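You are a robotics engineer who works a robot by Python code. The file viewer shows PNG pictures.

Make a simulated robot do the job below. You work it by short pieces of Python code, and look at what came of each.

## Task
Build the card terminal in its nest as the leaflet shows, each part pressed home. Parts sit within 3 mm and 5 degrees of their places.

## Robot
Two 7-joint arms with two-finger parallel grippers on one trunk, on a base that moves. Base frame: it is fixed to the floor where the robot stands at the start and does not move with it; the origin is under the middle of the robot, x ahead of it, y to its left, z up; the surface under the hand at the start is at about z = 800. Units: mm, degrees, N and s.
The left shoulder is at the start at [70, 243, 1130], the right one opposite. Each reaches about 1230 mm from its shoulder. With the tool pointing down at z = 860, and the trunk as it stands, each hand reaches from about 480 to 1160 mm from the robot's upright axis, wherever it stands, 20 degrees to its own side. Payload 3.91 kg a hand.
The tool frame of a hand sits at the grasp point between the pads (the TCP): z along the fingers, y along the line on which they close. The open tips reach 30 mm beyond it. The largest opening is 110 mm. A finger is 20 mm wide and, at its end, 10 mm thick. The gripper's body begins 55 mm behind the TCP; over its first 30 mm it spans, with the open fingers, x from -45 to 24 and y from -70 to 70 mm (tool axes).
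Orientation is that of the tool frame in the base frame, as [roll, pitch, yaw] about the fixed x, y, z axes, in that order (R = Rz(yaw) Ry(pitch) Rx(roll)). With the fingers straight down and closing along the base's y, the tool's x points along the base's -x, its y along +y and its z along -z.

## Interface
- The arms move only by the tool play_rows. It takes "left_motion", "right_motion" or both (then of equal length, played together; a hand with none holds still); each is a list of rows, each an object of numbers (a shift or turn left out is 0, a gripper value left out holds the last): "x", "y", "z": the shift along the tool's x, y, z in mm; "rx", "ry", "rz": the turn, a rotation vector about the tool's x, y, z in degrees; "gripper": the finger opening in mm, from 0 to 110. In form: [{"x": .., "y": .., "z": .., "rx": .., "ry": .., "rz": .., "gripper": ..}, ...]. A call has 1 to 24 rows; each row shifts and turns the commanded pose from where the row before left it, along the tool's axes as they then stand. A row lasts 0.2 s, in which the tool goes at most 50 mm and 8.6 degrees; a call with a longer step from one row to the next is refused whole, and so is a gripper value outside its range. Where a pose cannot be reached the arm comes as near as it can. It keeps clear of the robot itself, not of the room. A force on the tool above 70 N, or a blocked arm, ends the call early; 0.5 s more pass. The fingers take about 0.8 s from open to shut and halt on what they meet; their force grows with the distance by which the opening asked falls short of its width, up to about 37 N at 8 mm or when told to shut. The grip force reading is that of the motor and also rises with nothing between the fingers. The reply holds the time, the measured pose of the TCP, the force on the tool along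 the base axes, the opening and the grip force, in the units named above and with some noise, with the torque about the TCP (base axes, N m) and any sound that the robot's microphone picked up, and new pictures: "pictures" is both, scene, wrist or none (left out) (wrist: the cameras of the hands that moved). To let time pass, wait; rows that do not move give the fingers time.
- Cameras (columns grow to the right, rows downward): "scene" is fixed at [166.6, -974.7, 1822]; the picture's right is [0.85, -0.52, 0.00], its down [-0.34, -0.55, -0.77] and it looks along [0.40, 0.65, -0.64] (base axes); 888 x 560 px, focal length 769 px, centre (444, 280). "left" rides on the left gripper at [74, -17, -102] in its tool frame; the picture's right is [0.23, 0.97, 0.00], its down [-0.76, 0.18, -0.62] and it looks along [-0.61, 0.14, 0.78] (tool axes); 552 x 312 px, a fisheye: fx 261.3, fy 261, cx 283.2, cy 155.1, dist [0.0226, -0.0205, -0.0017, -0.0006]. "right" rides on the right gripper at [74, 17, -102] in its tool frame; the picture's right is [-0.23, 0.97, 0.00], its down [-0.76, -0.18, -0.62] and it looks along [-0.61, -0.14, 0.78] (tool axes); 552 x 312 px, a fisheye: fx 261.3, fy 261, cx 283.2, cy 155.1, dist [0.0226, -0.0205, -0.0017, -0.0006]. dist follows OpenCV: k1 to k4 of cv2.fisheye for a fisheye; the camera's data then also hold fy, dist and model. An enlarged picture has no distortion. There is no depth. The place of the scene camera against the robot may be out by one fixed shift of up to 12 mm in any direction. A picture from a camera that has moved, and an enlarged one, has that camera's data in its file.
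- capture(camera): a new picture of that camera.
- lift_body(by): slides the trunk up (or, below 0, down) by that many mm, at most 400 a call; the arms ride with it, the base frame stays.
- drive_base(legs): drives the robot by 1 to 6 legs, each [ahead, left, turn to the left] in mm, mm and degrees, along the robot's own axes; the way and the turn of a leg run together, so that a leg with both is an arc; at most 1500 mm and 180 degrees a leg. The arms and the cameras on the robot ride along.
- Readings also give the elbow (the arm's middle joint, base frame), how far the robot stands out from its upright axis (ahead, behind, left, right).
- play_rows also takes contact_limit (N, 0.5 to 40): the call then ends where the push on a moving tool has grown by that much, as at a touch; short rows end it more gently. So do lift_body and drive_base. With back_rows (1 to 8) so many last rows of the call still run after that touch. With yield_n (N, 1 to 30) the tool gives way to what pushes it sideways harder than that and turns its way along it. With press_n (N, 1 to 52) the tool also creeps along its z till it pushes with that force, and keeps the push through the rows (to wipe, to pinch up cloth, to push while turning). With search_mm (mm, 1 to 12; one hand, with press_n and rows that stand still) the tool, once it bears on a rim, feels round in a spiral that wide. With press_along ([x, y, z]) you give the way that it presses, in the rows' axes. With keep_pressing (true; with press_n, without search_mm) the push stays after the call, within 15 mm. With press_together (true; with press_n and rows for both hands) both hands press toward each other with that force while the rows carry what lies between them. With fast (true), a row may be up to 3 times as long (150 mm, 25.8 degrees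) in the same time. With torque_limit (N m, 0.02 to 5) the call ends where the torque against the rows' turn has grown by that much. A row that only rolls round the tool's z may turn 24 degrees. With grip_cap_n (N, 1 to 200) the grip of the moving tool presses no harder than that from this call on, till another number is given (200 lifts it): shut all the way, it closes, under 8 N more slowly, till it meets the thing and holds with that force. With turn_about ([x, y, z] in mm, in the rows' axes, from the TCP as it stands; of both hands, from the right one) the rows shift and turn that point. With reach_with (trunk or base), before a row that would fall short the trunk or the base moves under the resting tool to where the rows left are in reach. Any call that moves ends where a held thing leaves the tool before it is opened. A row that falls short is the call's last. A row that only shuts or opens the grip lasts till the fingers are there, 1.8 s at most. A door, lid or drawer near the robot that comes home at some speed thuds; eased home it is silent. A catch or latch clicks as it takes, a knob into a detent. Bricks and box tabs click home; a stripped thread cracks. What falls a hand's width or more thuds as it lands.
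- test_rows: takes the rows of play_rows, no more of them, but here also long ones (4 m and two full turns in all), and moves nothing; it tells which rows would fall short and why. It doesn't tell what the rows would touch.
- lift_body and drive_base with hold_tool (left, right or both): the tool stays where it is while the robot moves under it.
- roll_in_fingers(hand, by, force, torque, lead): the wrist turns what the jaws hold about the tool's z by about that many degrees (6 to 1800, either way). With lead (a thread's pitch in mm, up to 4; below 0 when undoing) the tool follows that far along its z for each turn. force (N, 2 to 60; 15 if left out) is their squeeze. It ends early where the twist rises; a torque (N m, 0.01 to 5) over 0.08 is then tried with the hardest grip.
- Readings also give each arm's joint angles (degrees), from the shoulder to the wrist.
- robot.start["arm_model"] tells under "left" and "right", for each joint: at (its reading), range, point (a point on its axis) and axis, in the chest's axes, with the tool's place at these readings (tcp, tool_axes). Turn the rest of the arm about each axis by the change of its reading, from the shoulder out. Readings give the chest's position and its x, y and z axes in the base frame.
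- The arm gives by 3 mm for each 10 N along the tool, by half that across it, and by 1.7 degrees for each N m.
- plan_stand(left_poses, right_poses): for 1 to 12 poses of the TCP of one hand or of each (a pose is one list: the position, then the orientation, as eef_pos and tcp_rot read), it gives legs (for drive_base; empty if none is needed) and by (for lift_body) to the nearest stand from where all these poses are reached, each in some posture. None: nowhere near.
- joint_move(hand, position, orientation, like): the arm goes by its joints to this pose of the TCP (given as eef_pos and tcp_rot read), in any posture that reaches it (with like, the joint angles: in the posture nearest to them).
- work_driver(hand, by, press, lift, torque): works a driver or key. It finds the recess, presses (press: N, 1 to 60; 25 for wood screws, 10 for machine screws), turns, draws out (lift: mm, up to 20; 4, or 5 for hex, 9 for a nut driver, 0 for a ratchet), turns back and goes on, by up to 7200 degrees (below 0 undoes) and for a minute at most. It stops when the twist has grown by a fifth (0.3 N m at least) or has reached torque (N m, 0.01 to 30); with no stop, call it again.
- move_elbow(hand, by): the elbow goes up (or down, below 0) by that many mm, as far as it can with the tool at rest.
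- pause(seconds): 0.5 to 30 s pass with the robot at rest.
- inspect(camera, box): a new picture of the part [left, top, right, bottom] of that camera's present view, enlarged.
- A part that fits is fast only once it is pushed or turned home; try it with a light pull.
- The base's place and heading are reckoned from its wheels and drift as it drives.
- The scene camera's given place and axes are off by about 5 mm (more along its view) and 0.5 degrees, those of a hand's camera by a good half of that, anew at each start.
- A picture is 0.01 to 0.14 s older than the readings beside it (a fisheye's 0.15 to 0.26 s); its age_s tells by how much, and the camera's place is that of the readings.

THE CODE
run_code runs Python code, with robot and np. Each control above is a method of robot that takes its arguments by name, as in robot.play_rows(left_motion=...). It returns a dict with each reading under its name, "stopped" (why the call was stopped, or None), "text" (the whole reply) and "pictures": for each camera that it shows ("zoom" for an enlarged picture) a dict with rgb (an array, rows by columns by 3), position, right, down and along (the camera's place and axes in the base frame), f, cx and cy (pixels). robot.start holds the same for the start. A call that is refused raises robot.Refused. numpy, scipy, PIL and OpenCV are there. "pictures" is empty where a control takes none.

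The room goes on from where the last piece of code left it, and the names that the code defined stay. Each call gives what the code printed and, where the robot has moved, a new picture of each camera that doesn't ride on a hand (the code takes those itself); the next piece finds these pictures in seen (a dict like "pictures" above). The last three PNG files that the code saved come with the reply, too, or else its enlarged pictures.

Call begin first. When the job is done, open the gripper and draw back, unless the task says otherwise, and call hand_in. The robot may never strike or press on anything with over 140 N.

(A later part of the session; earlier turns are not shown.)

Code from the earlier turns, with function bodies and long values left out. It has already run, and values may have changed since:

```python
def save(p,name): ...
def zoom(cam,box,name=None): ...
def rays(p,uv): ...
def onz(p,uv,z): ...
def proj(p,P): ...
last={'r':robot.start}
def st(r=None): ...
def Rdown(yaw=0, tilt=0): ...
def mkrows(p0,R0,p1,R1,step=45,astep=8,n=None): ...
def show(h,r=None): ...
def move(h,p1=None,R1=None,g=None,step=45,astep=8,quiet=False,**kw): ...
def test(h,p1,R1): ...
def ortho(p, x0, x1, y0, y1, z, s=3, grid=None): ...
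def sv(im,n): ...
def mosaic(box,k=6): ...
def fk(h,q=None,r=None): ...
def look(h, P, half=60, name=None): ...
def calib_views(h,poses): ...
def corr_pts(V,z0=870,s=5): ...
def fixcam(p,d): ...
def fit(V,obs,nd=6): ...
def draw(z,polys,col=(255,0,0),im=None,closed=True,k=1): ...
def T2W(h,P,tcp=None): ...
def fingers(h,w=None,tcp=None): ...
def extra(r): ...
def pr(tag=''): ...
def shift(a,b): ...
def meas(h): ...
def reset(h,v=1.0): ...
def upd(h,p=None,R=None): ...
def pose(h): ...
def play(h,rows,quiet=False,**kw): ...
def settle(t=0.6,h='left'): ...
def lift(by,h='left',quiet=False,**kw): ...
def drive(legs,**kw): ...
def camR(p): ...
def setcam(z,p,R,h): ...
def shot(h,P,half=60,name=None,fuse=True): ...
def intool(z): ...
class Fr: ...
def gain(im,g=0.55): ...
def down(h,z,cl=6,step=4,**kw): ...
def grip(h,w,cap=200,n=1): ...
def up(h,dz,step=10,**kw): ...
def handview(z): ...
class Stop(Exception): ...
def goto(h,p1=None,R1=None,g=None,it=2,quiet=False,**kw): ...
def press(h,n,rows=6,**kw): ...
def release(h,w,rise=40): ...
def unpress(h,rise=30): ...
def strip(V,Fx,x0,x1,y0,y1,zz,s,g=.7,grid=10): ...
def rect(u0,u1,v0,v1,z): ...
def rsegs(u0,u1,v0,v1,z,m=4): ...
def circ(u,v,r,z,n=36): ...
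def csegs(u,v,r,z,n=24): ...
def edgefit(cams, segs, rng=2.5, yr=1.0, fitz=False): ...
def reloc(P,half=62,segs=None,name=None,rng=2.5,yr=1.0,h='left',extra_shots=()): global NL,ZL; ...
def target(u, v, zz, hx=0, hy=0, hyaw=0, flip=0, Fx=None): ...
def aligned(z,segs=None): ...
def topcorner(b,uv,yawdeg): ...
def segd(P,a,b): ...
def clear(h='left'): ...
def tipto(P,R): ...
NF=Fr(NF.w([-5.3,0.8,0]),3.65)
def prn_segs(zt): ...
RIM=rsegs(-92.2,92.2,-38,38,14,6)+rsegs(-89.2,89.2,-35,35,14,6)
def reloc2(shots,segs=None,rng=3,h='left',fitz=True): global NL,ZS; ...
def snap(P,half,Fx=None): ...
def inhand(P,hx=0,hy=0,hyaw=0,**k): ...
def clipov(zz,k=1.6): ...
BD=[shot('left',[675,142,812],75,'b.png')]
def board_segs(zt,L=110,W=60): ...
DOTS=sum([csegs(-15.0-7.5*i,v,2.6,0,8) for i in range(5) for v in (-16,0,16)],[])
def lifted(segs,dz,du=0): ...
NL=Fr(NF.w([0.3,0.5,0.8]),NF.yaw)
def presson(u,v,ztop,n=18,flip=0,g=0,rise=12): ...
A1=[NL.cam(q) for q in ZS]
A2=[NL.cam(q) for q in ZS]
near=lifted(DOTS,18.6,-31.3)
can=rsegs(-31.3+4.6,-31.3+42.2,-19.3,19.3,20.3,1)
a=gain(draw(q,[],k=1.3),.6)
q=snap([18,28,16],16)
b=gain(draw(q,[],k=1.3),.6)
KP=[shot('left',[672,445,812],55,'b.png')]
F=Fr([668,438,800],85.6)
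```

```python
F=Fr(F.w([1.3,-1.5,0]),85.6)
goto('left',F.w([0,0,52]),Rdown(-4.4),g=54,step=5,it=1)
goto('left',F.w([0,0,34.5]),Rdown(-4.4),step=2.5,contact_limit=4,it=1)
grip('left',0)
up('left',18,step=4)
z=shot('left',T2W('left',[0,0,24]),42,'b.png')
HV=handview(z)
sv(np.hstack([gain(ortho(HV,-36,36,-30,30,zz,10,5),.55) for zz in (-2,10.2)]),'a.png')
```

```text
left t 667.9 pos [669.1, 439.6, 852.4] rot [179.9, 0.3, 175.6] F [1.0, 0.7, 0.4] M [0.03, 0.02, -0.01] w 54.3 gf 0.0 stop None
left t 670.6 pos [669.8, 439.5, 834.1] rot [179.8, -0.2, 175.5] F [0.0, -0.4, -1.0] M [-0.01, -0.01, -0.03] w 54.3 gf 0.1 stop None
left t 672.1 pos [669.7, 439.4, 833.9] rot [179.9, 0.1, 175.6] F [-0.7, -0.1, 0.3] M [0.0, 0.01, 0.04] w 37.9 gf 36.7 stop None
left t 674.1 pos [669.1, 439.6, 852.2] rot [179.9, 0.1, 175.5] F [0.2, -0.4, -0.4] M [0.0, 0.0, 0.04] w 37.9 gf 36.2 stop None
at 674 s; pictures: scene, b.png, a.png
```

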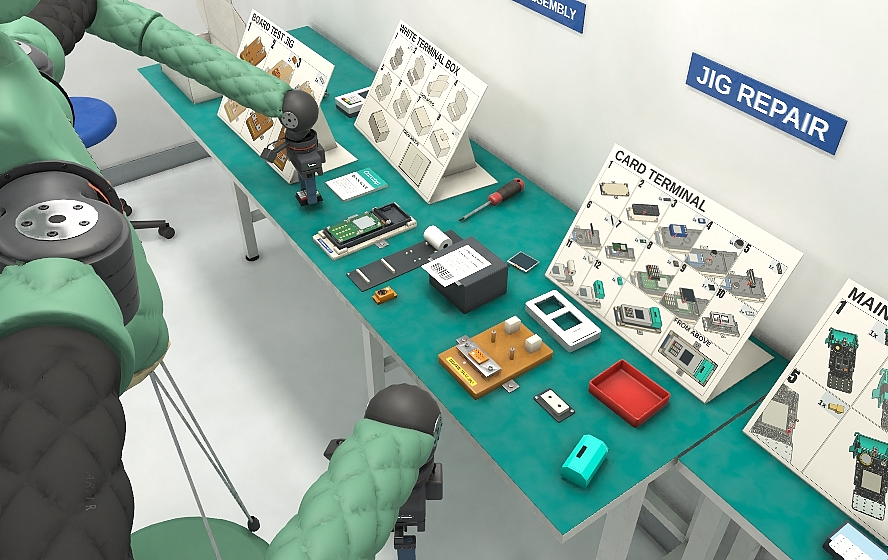

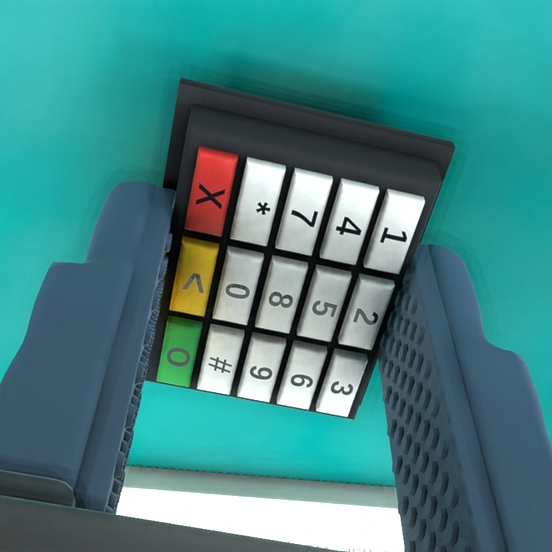

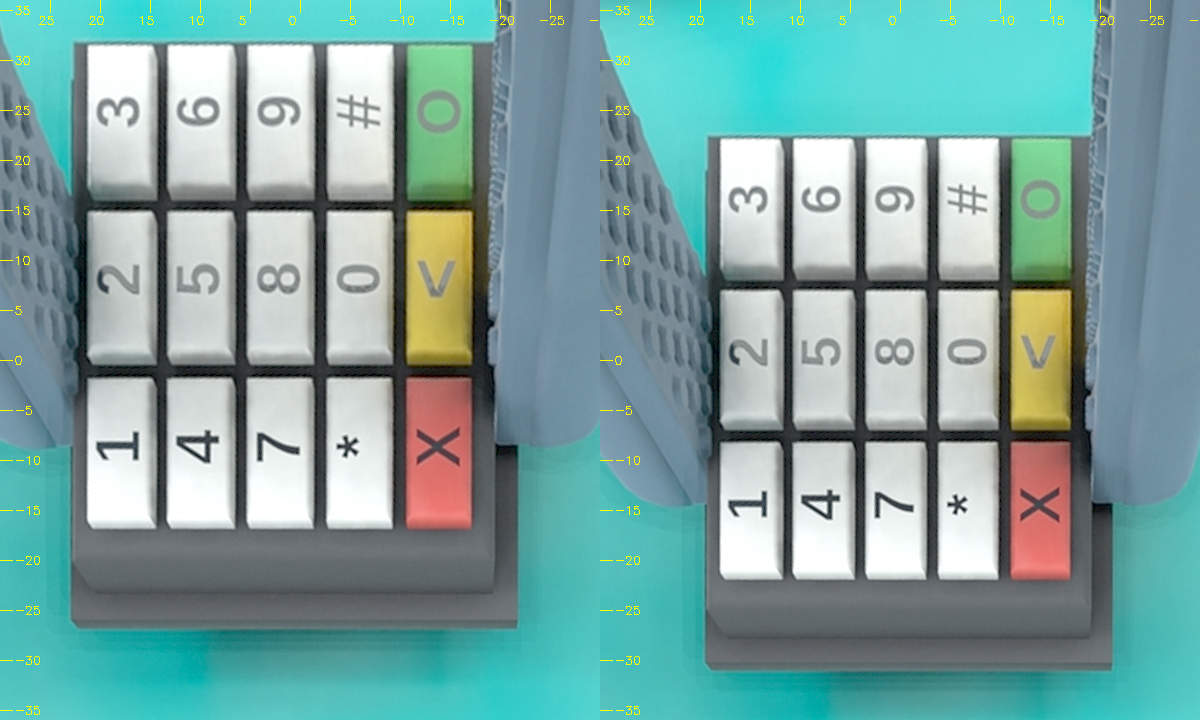

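```python
HP=dict(hx=0.75,hy=0.5,hyaw=-0.05,flip=-90)
goto('left',[669,435,888],step=10,it=1)
NL=Fr(NF.w([0.8,0.4,0.8]),NF.yaw+0.1)
goto('left',*target(-61.45,0,80,**HP),step=10,astep=5,it=1)
goto('left',*target(-61.45,0,64,**HP),step=4)
CAN=rsegs(-27.4,10.2,-19.3,19.3,20.25,1); BRD=rsegs(-86.45,23.55,-30,30,18.7,2)
MB=CAN+CAN+BRD+RIM
reloc2([([-65,10,16],45),([0,0,18],48)],MB)
zz=snap([-61,22,20],32)
def kov(zz,k=1.6):
    im=draw(zz,[rect(-86.45,23.55,-30,30,18.7),rect(-61.45-22.5,-61.45+22.5,-27.2,27.2,22.5),rect(-27.4,10.2,-19.3,19.3,20.25)],k=k)
    return draw(zz,[inhand(rect(-26.8,26.8,-22.2,22.2,-4.5),**HP)],(0,255,0),im,k=k)
sv(gain(kov(zz),.7),'a.png')
look('scene',NF.w([-55,0,22]),32,'b.png');
```

```text
left t 675.8 pos [669.5, 434.8, 885.4] rot [179.9, 0.1, 175.6] F [-0.6, -0.2, 0.0] M [0.03, 0.01, 0.03] w 37.9 gf 37.2 stop None
left t 680.2 pos [675.7, 274.5, 889.7] rot [-179.8, -0.2, 93.9] F [-0.3, -0.9, -0.6] M [0.02, -0.02, -0.02] w 37.9 gf 37.0 stop None
left t 683.6 pos [677.3, 276.4, 873.6] rot [179.9, 0.0, 94.0] F [0.6, 0.5, -0.6] M [0.01, -0.02, -0.01] w 37.9 gf 36.5 stop None
reloc [1.6  0.42 0.04 0.41] hand in nest [-62.07   0.93  64.67] yaw [  0.02  -0.03 -89.84]
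at 684 s; pictures: scene, a.png, b.png
```

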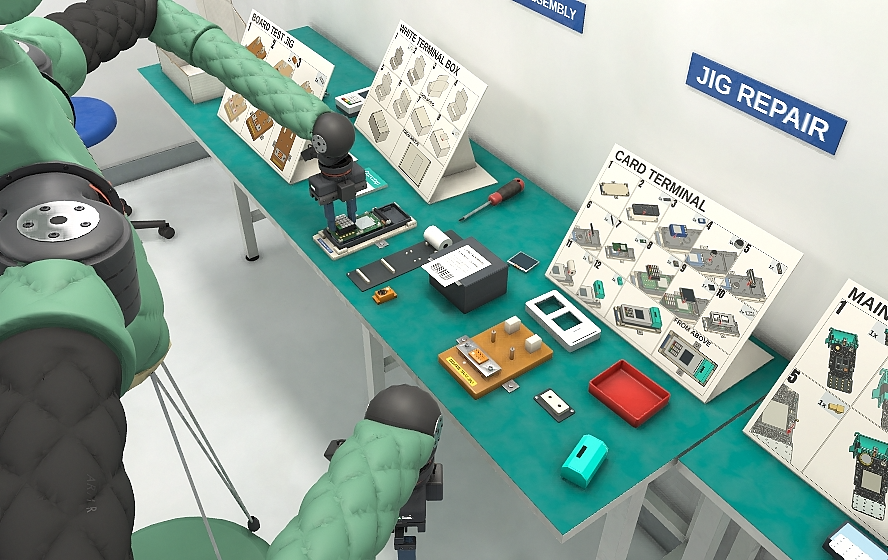

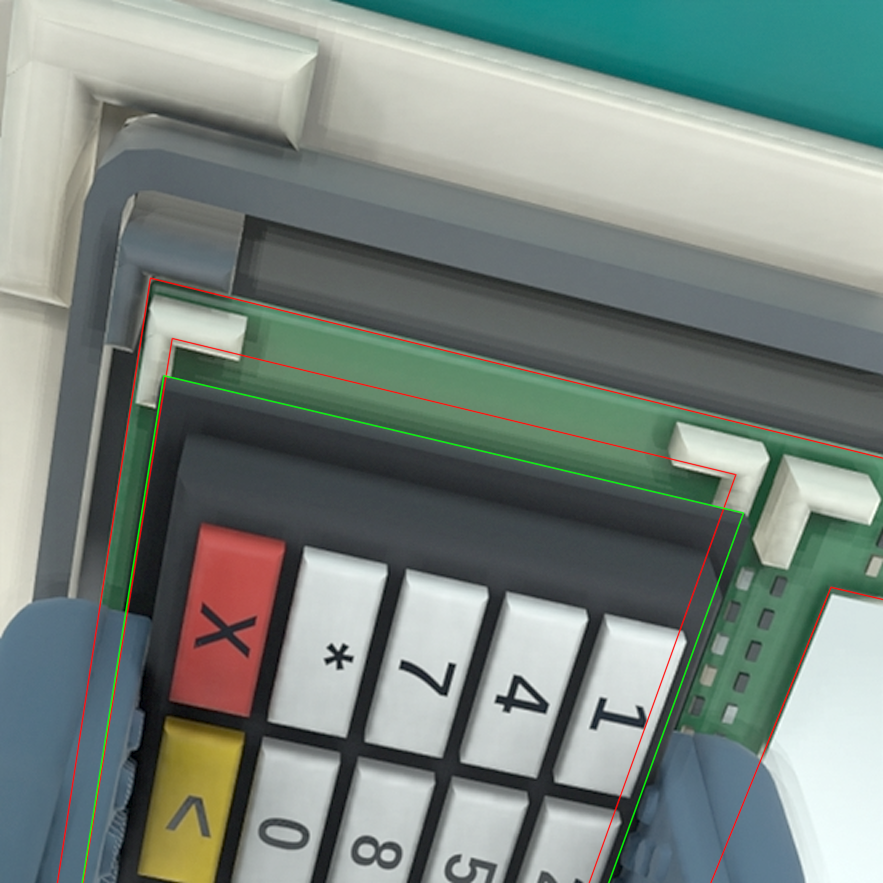

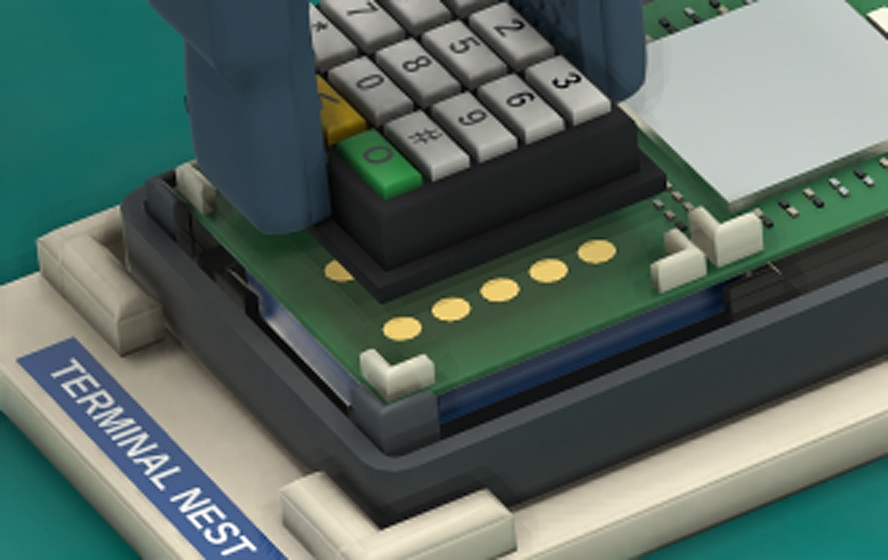

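```python
def insert(u,v,zend,HP,cl=4,dz=1.5):
    p,R=target(u,v,zend,**HP); p0=pose('left')[0]
    move('left',np.r_[p[:2],p0[2]-dz],R,step=2,contact_limit=cl,quiet=True)
    if not last['r']['stopped']: move('left',p,R,step=1.2,contact_limit=cl,quiet=True)
    show('left'); print('nest',NL.l(meas('left')[0]))
goto('left',*target(-61.5,0,60,**HP),step=2,it=1)
reloc2([([-65,10,16],45),([0,0,18],48)],MB)
insert(-61.5,0,50,HP)
zz=shot('left',NL.w([-61,22,20]),32,'a.png')
look('scene',NF.w([-55,0,22]),32,'b.png');
```

```text
left t 684.9 pos [677.6, 275.4, 867.1] rot [179.9, 0.0, 94.0] F [0.5, -0.2, 0.0] M [0.0, 0.03, 0.01] w 37.9 gf 37.7 stop None
reloc [ 2.2   0.59 -0.19  0.28] hand in nest [-62.53   0.29  60.05] yaw [  0.01  -0.01 -89.69]
   > stopped in row 4 (left hand): the force on the tool changed by as much as was asked; the commanded pose now lies on the row's line, as far along as the tool got
left t 686.9 pos [677.0, 275.4, 863.3] rot [179.9, 0.0, 93.4] F [0.2, -0.2, -0.7] M [0.0, 0.02, -0.02] w 37.9 gf 37.3 stop stopped in row 4 (left hand): the force on the tool changed by as much as was asked; the commanded pose now lies on the row's line, as far along as the tool got
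left t 686.9 pos [677.0, 275.4, 863.3] rot [179.9, 0.0, 93.4] F [0.2, -0.2, -0.7] M [0.0, 0.02, -0.02] w 37.9 gf 37.3 stop stopped in row 4 (left hand): the force on the tool changed by as much as was asked; the commanded pose now lies on the row's line, as far along as the tool got
nest [-62.3  -0.5  55. ]
at 687 s; pictures: scene, a.png, b.png
```

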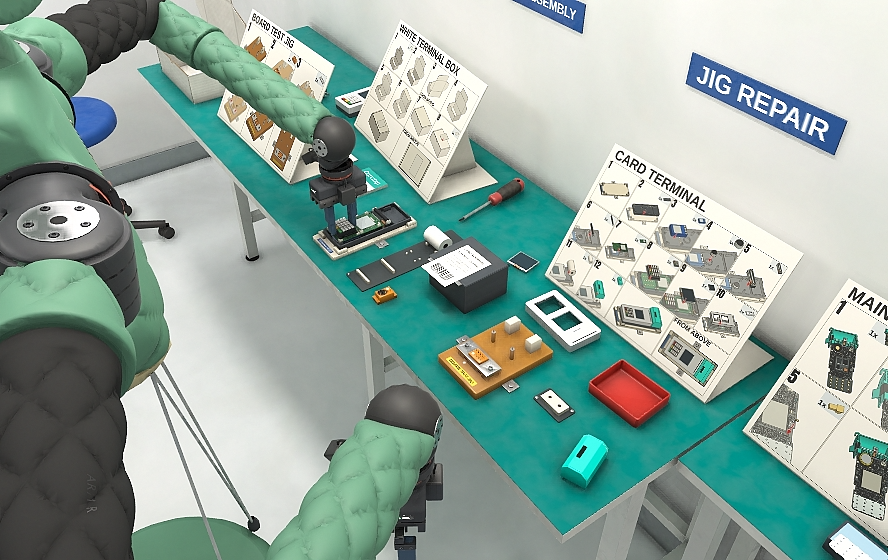

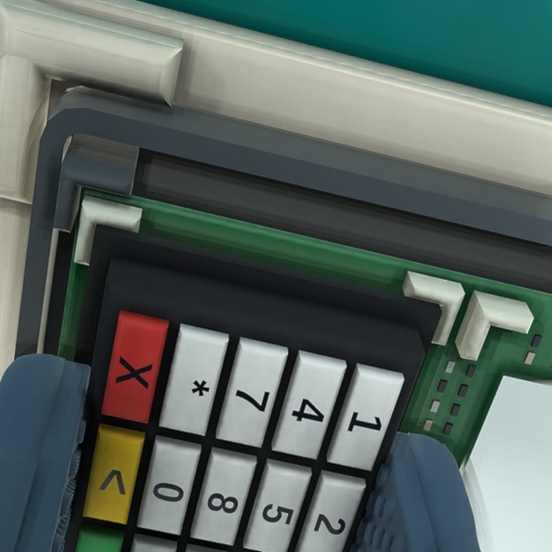

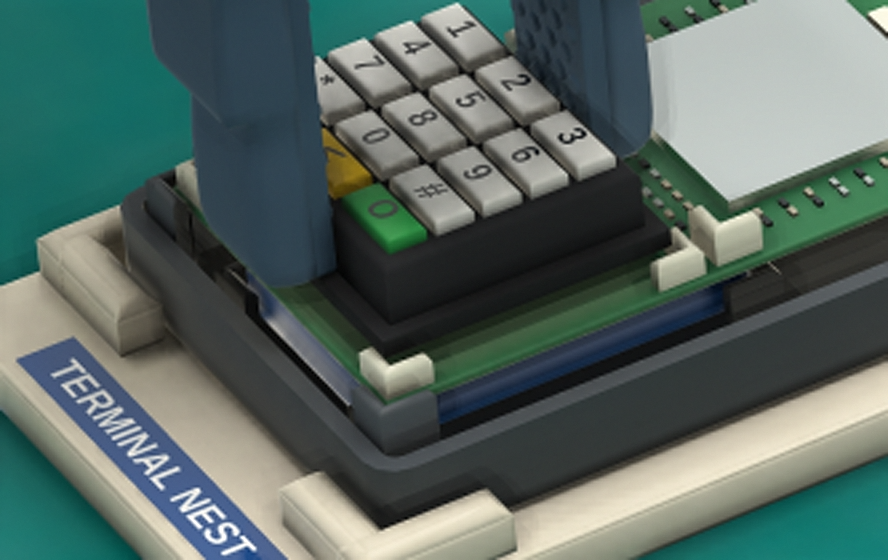

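```python
reloc2([([-65,10,16],45),([0,0,18],48)],MB)
press('left',6,rows=8)
reloc2([([-65,10,16],45),([0,0,18],48)],MB)
zz=snap([-61,22,20],32); sv(gain(kov(zz),.7),'a.png')
look('scene',NF.w([-55,0,22]),32,'b.png');
```

```text
reloc [ 2.2   0.08 -0.06  0.47] hand in nest [-62.01   0.51  55.44] yaw [  0.13  -0.07 -90.22]
left t 688.6 pos [675.6, 276.6, 860.4] rot [179.9, -0.1, 93.4] F [-1.8, 0.1, 6.3] M [0.07, 0.03, 0.04] w 37.9 gf 37.2 stop None
   nest [-61.4   1.6  52.4]
reloc [0.91 1.08 0.23 0.68] hand in nest [-62.32   0.79  51.72] yaw [  0.16  -0.   -90.48]
at 689 s; pictures: scene, a.png, b.png
```

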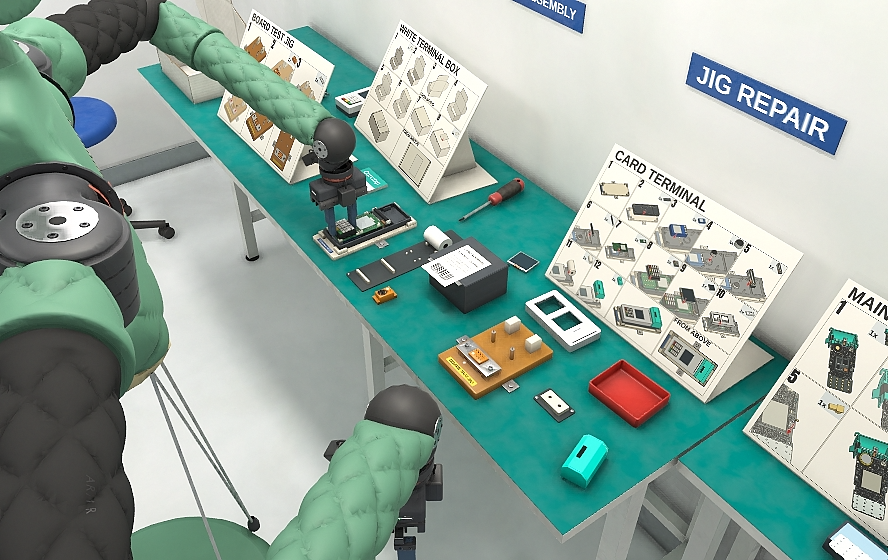

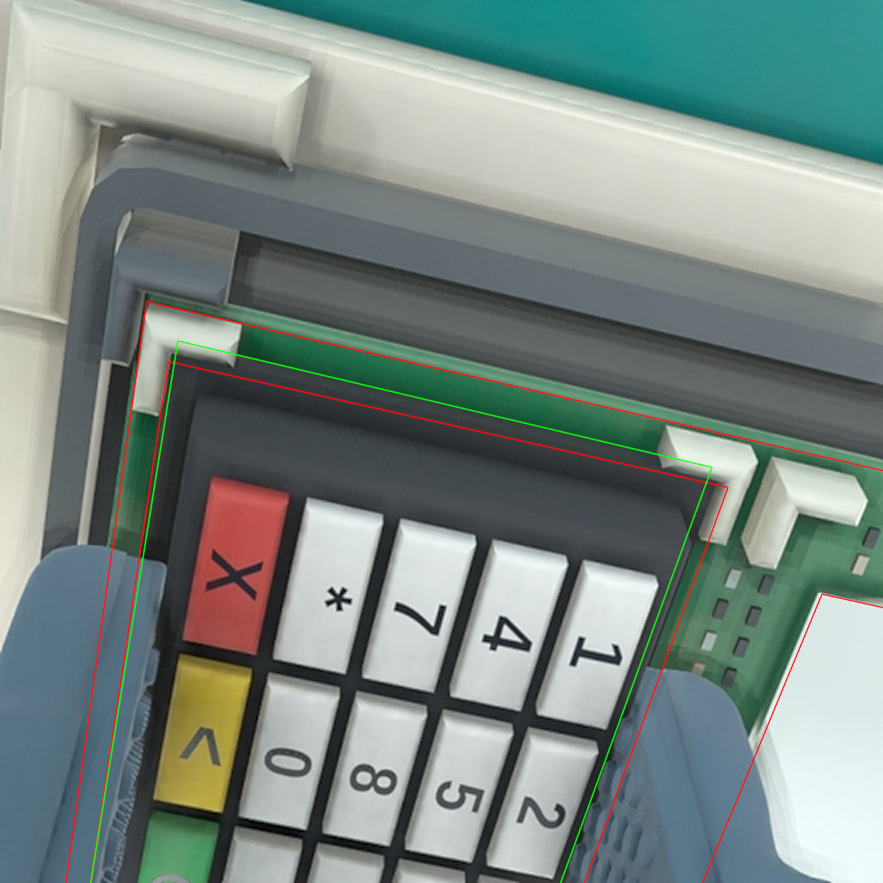

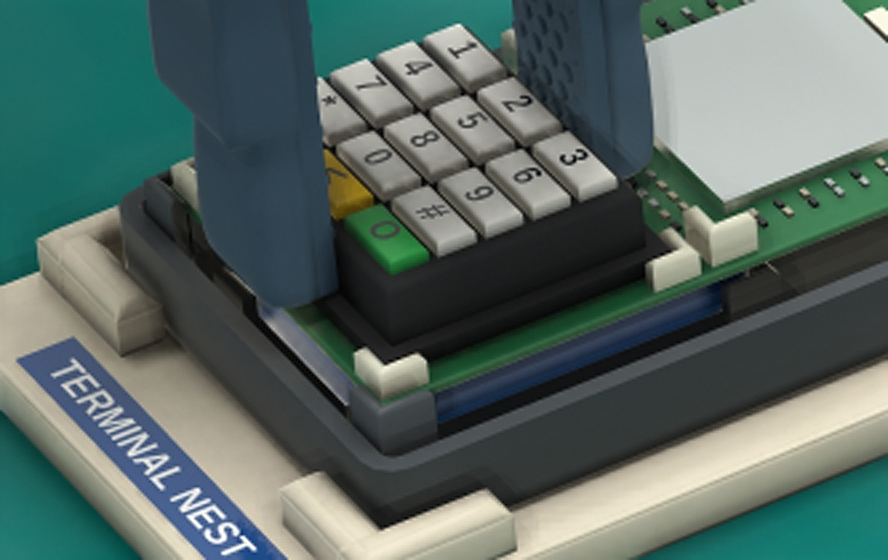

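```python
press('left',22,rows=9)
release('left',46,35)
look('scene',NF.w([-55,0,22]),32,'c.png');
goto('left',[800,220,930],Rdown(-40),g=80,it=1)
goto('left',[930,90,930],Rdown(0),it=1)
goto('left',[965,30,900],Rdown(0)); clear()
DP=[shot('left',[960,15,806],55,'b.png')]
sv(ortho(DP[0],905,1015,-45,70,805,7,10),'a.png')
```

```text
left t 690.6 pos [675.9, 276.4, 860.2] rot [180.0, -0.2, 93.5] F [-1.5, -0.4, 22.7] M [0.12, 0.15, 0.06] w 37.9 gf 36.8 stop None
   nest [-61.1   1.4  52.2]
  ease [-0.4, 1.8, 13.7] [677.0, 275.3, 860.6]
  ease [1.7, 0.2, 6.7] [677.0, 275.4, 860.7]
  ease [-0.2, 0.0, 2.8] [677.2, 275.0, 861.3]
  ease [1.0, -1.1, 1.1] [677.2, 276.0, 859.9]
left t 694.4 pos [677.2, 275.8, 859.9] rot [179.9, -0.1, 93.5] F [-0.2, -0.3, 0.4] M [-0.01, 0.0, 0.02] w 45.9 gf 0.1 stop None
left t 696.8 pos [679.4, 276.4, 894.5] rot [179.8, -0.1, 93.5] F [-0.1, 0.3, -0.5] M [-0.04, -0.02, -0.02] w 45.9 gf 0.1 stop None
left t 699.1 pos [797.3, 218.2, 930.5] rot [-180.0, 0.0, 139.9] F [0.9, -0.5, -0.5] M [-0.02, -0.04, -0.02] w 79.8 gf 0.0 stop None
left t 701.3 pos [929.0, 90.8, 931.1] rot [179.9, -0.1, 179.9] F [0.0, 0.4, 0.3] M [-0.01, 0.0, 0.02] w 79.8 gf 0.0 stop None
left t 703.6 pos [964.6, 30.3, 901.8] rot [179.9, -0.1, 179.9] F [0.2, -0.1, -0.2] M [0.07, 0.01, -0.02] w 79.8 gf 0.1 stop None
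elbow [ 647.2  418.3 1183.5] q [76.6, 22.8, -91.5, 76.7, 79.3, -80.4, 55.2] axis distances (upper,fore,hand,cam) {'BJ': (254, 253, 548, 552), 'WT': (428, 250, 272, 313), 'CT': (666, 173, 102, 191)}
at 704 s; pictures: scene, c.png, b.png, a.png
```

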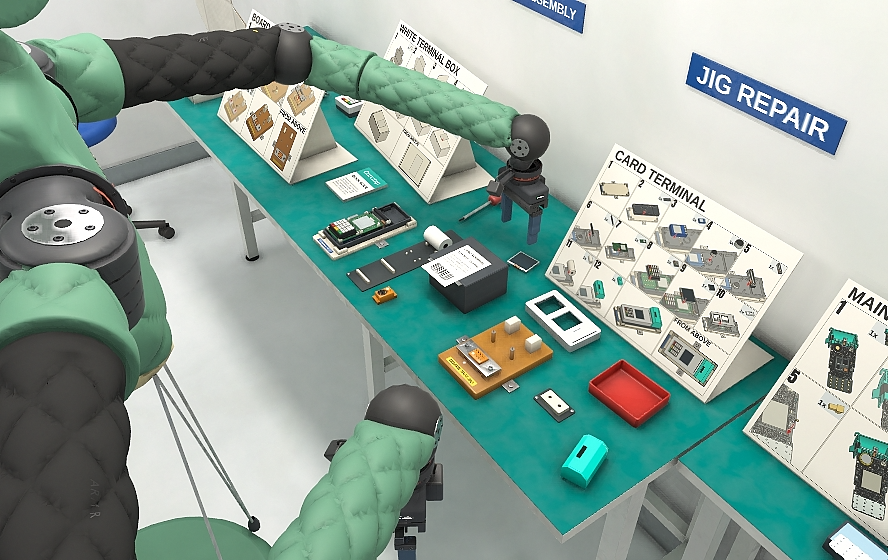

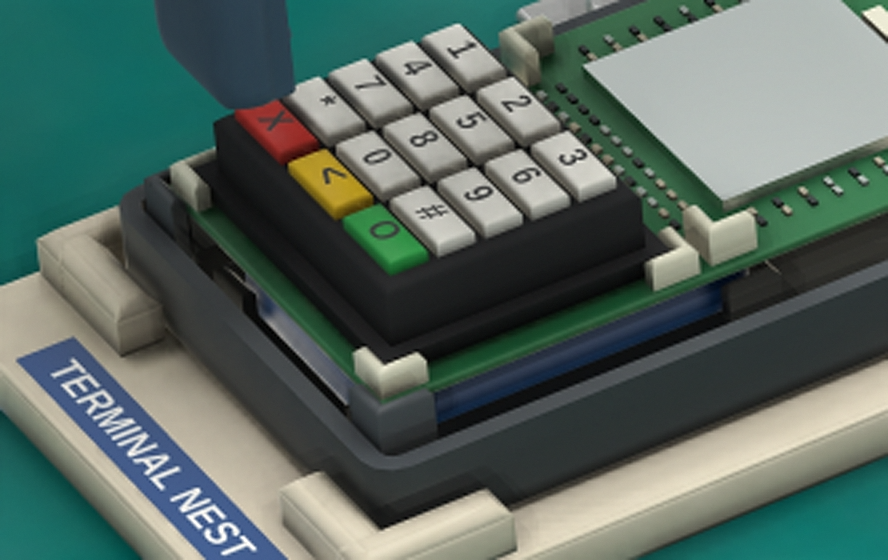

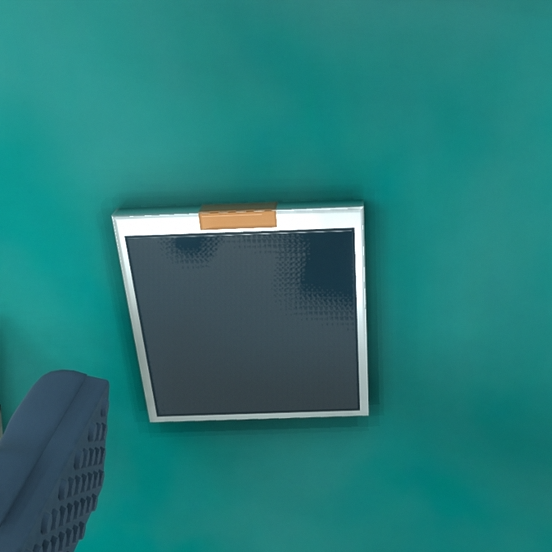

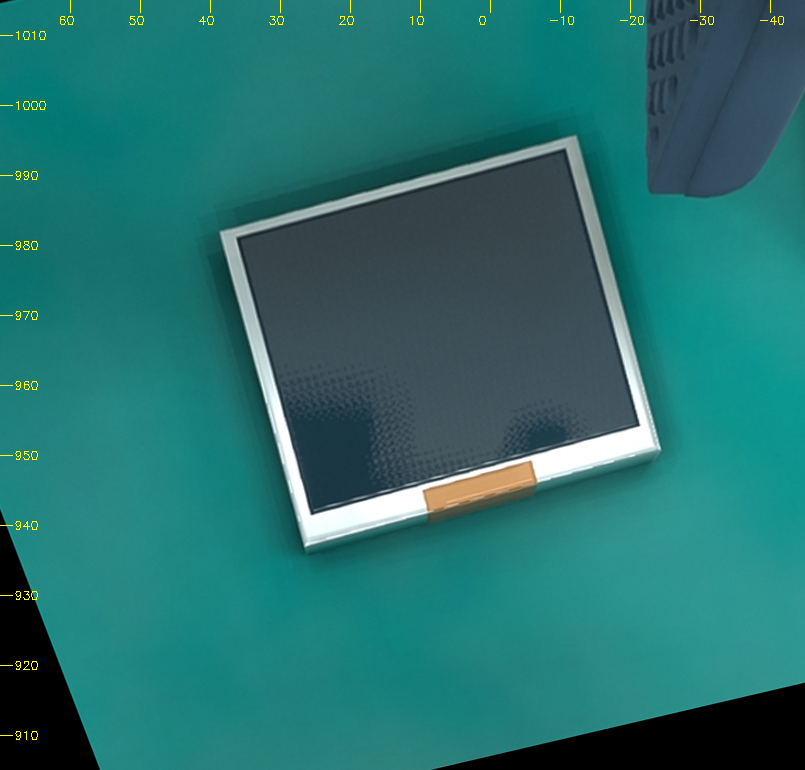

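```python
La=shot('left',[1010,-60,860],120,'a.png')
goto('left',[930,40,960],Rdown(-25),it=1)
Lb=shot('left',[1020,-60,880],130,'b.png')
zoom('scene',[480,130,680,300],'c.png');
```

```text
left t 705.4 pos [930.0, 40.4, 962.3] rot [-179.7, 0.1, 155.1] F [0.0, -0.2, -0.2] M [-0.02, -0.02, -0.01] w 79.8 gf 0.0 stop None
at 705 s; pictures: scene, a.png, b.png, c.png
```

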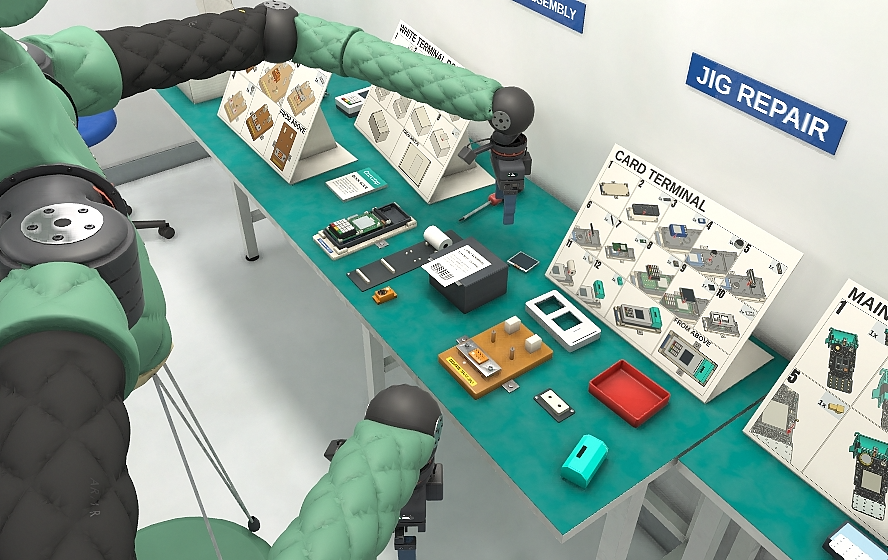

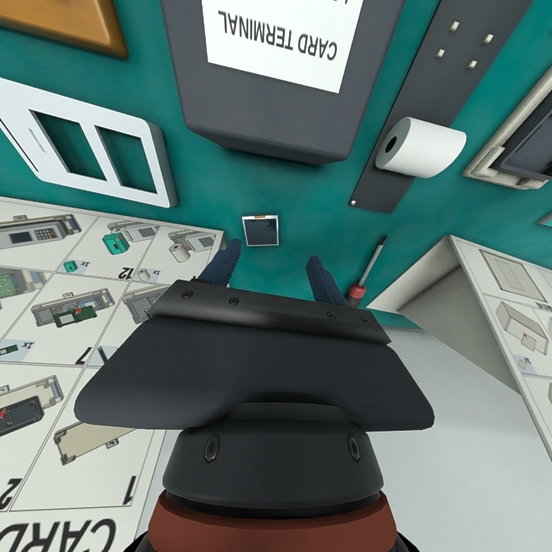

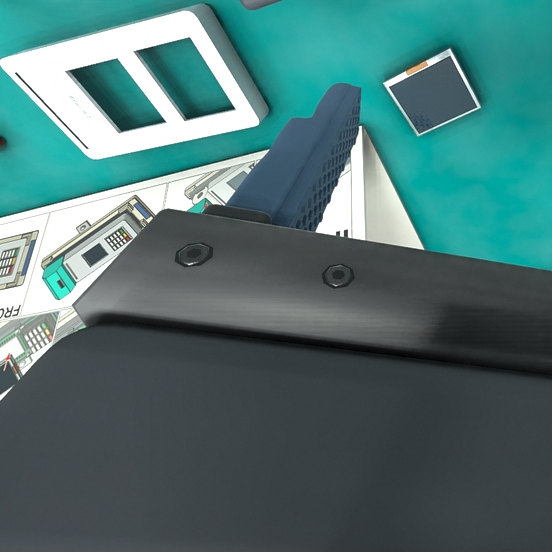

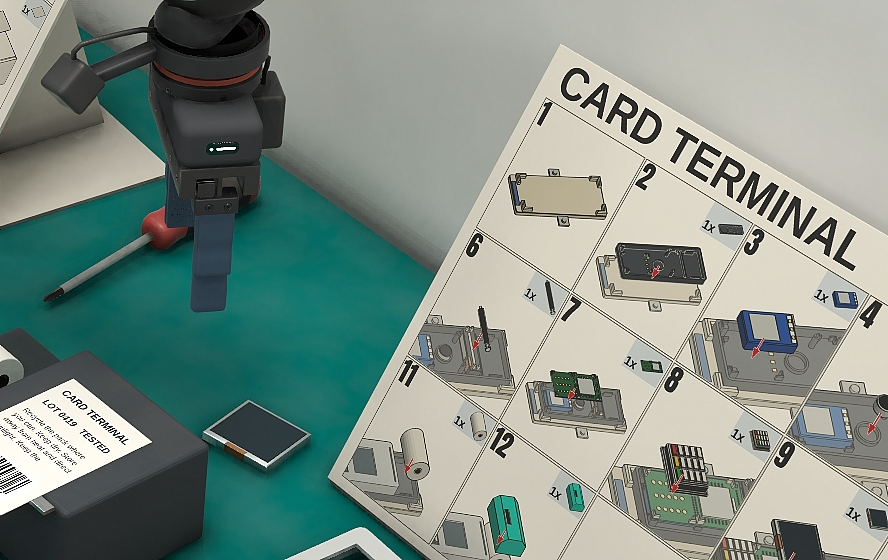

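```python
print('leaflet corner',onz(Lb,[[361,127],[424,250],[0,219]],801))
F=Fr([966.5,7,800],15)
goto('left',F.w([-5,5,120]),Rdown(15),g=64,it=1)
goto('left',F.w([0,0,62]),Rdown(15),step=6,contact_limit=5); clear()
DP.append(shot('left',F.w([0,0,5]),42))
sv(strip(DP,F,-34,34,-38,38,5,9,.8,5),'a.png')
look('scene',F.w([0,0,60]),90,'c.png');
```

```text
leaflet corner [[ 980.1  -52.7  801. ]
 [1116.4  -42.   801. ]
 [1002.6 -407.9  801. ]]
left t 707.3 pos [959.8, 11.5, 918.8] rot [179.9, 0.0, -165.0] F [-0.3, -0.6, 0.1] M [0.03, 0.02, 0.02] w 63.6 gf 0.0 stop None
left t 711.2 pos [965.8, 6.7, 862.6] rot [179.9, 0.0, -165.0] F [0.9, -0.3, -0.7] M [0.02, -0.02, -0.04] w 63.6 gf 0.1 stop None
elbow [ 647.2  391.7 1157. ] q [73.6, 19.8, -91.0, 73.2, 76.7, -79.0, 70.3] axis distances (upper,fore,hand,cam) {'BJ': (259, 259, 572, 597), 'WT': (413, 253, 296, 345), 'CT': (639, 147, 72, 158)}
at 711 s; pictures: scene, a.png, c.png
```

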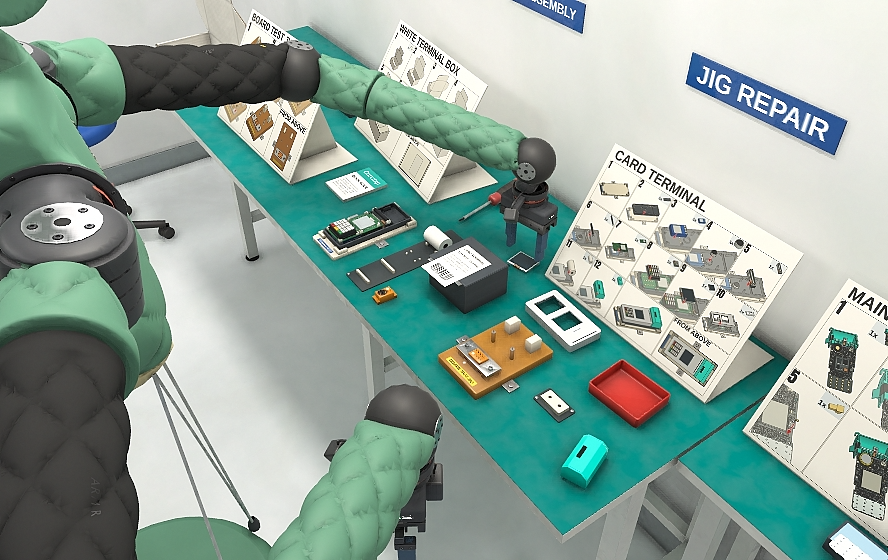

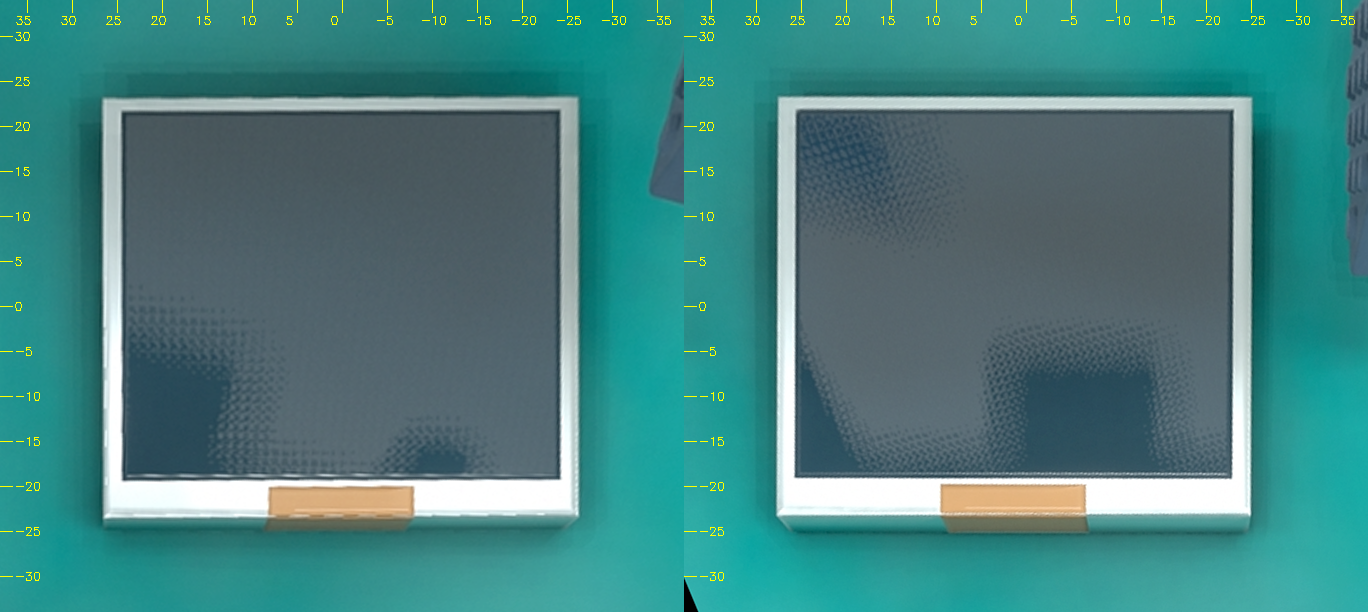

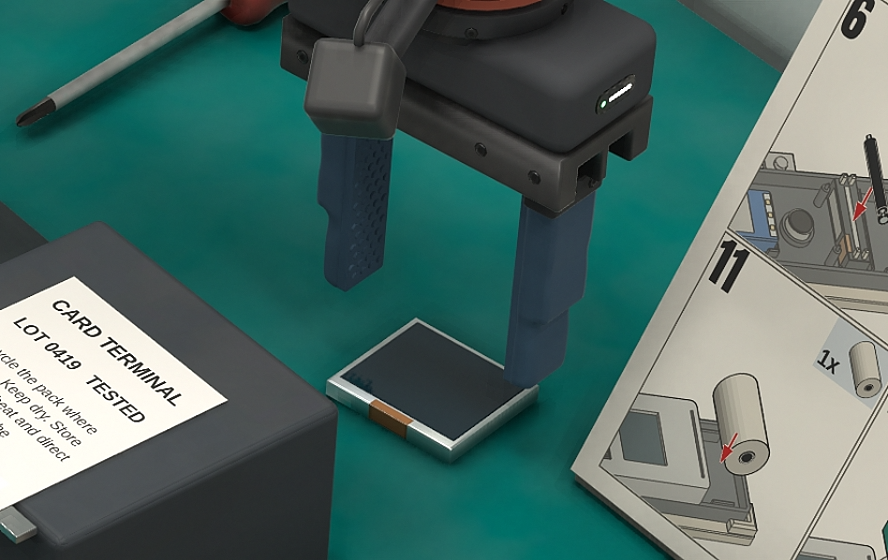

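```python
F=Fr(F.w([0,1.0,0]),15)
goto('left',F.w([0,0,42]),Rdown(15),step=4,contact_limit=4,it=1)
r=down('left',827,cl=3,step=1.5)
play('left',[{'z':-1.0},{},{}]); settle(0.5)
grip('left',0)
goto('left',pose('left')[0]+[0,1,20],step=4,it=1)
z=shot('left',T2W('left',[0,0,26]),42,'b.png')
HV=handview(z)
def dsp_segs(zt): return rsegs(-23.2,23.2,-26.35,26.35,zt,1)+rsegs(-19.1,21.7,-24.3,24.3,zt,1)
with np.printoptions(precision=2): print(edgefit([HV],dsp_segs(4.5),fitz=True))
sv(np.hstack([gain(ortho(HV,-32,32,-36,36,zz,10,5),.8) for zz in (4.5,)]),'a.png')
```

```text
left t 713.2 pos [964.6, 8.8, 843.4] rot [179.9, 0.0, -165.0] F [0.5, 0.9, -0.2] M [-0.02, 0.0, -0.01] w 63.6 gf 0.1 stop None
   > stopped in row 11 (left hand): the force on the tool changed by as much as was asked; the commanded pose now lies on the row's line, as far along as the tool got
left t 716.1 pos [966.0, 7.5, 829.7] rot [179.9, 0.0, -165.0] F [-0.4, 0.4, 0.5] M [0.02, 0.01, 0.01] w 63.6 gf 0.0 stop stopped in row 11 (left hand): the force on the tool changed by as much as was asked; the commanded pose now lies on the row's line, as far along as the tool got
left t 716.1 pos [966.0, 7.5, 829.7] rot [179.9, 0.0, -165.0] F [-0.4, 0.4, 0.5] M [0.02, 0.01, 0.01] w 63.6 gf 0.0 stop stopped in row 11 (left hand): the force on the tool changed by as much as was asked; the commanded pose now lies on the row's line, as far along as the tool got
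left t 716.8 pos [965.9, 7.6, 830.0] rot [179.9, 0.0, -165.0] F [1.1, 1.0, 0.1] M [0.01, 0.0, 0.02] w 63.6 gf 0.1 stop None
left t 718.8 pos [965.3, 8.0, 831.7] rot [-180.0, 0.2, -165.0] F [-0.5, 0.1, -0.3] M [0.0, -0.05, -0.01] w 50.9 gf 36.9 stop None
left t 721.0 pos [965.0, 8.9, 850.8] rot [-180.0, 0.2, -165.0] F [0.8, -0.4, -0.1] M [-0.02, -0.02, 0.03] w 50.9 gf 36.9 stop None
[-0.82  0.58  0.02  0.18]
at 721 s; pictures: scene, b.png, a.png
```

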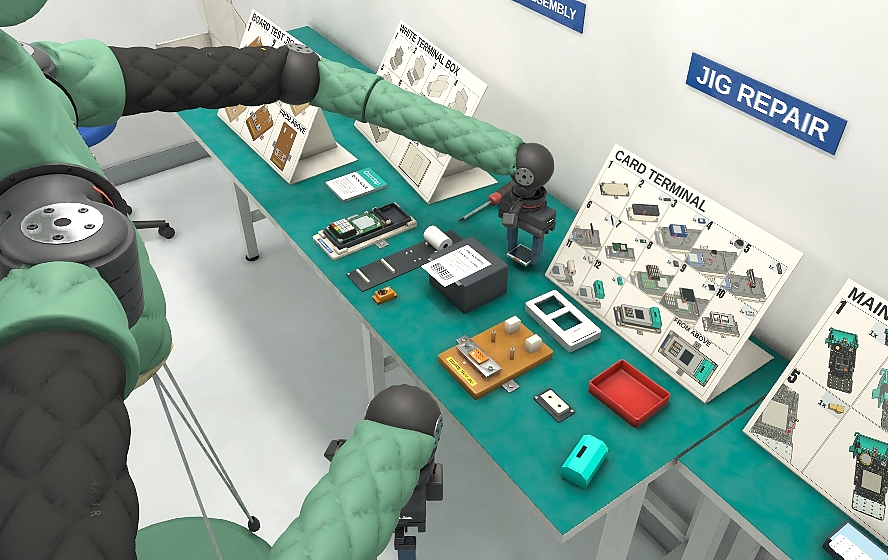

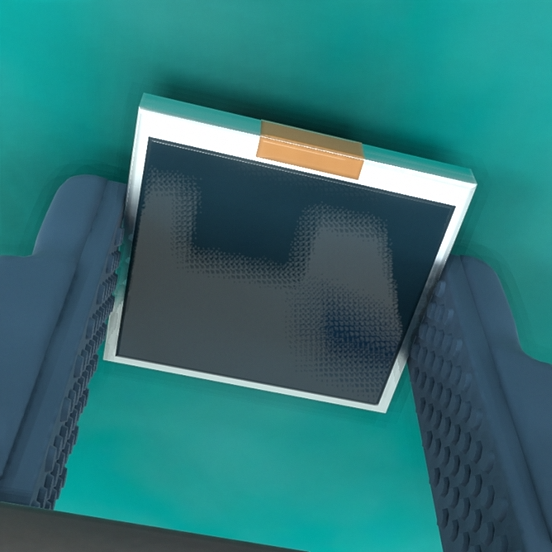

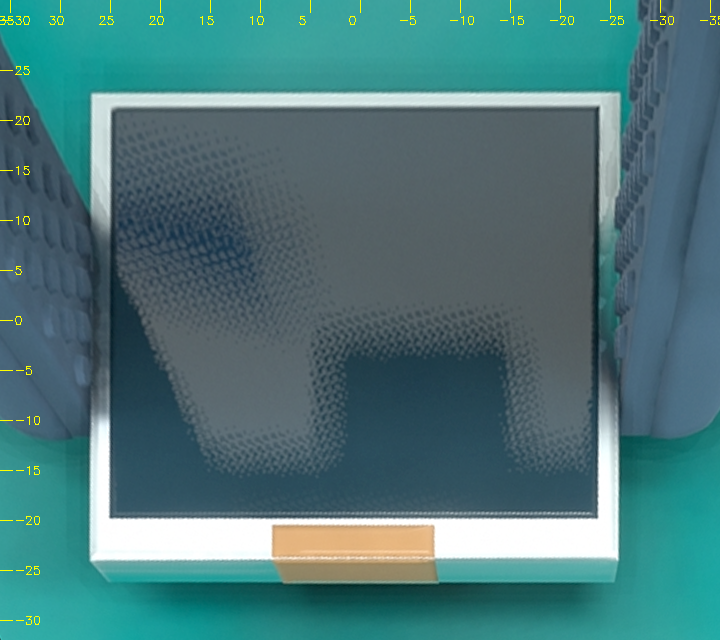

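```python
HP=dict(hx=-0.7,hy=0.5,hyaw=0.0,flip=0)
goto('left',[960,40,890],step=8,it=1)
goto('left',[930,150,900],Rdown(5),step=12,it=1)
NL=Fr(NF.w([1.0,0.4,0.6]),NF.yaw+0.1)
goto('left',*target(-8.6,0,90,**HP),step=12,it=1)
goto('left',*target(15,0,75,**HP),step=6,it=1)
KEYS=sum([rsegs(-61.5+7.2*i-2.9,-61.5+7.2*i+2.9,v-6.5,v+6.5,33.4,1) for i in range(-2,3) for v in (-14.9,0,14.9)],[])
reloc2([([-55,0,16],50),([0,0,18],48)],MB); B1=snap([-10,0,22],42)
sv(np.hstack([gain(ortho(q,-42,26,-36,36,23,8,5),.8) for q in (A1[1],A2[1],B1)]),'a.png')
with np.printoptions(precision=2): print(edgefit([NL.cam(ZS[0])],KEYS,fitz=True))
```

```text
left t 723.2 pos [959.8, 40.7, 889.8] rot [-180.0, 0.2, -165.0] F [0.2, -0.5, 0.0] M [0.01, 0.0, 0.02] w 50.9 gf 37.3 stop None
left t 726.1 pos [931.1, 150.6, 899.1] rot [-179.8, 0.1, -174.8] F [-0.3, 0.6, -0.3] M [-0.02, 0.01, 0.02] w 50.9 gf 37.1 stop None
left t 731.6 pos [728.9, 278.3, 898.1] rot [-179.7, -0.2, -176.4] F [-0.2, 0.1, 0.0] M [-0.02, -0.01, 0.06] w 50.9 gf 36.9 stop None
left t 733.6 pos [753.7, 280.5, 880.8] rot [179.9, 0.0, -176.4] F [-0.2, 0.0, -0.8] M [-0.01, -0.01, 0.02] w 50.9 gf 37.0 stop None
reloc [-2.36  0.06  0.24  0.3 ] hand in nest [18.96  0.22 73.81] yaw [ 0.04 -0.   -0.21]
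[2.11 0.4  0.19 0.29]
at 734 s; pictures: scene, a.png
```

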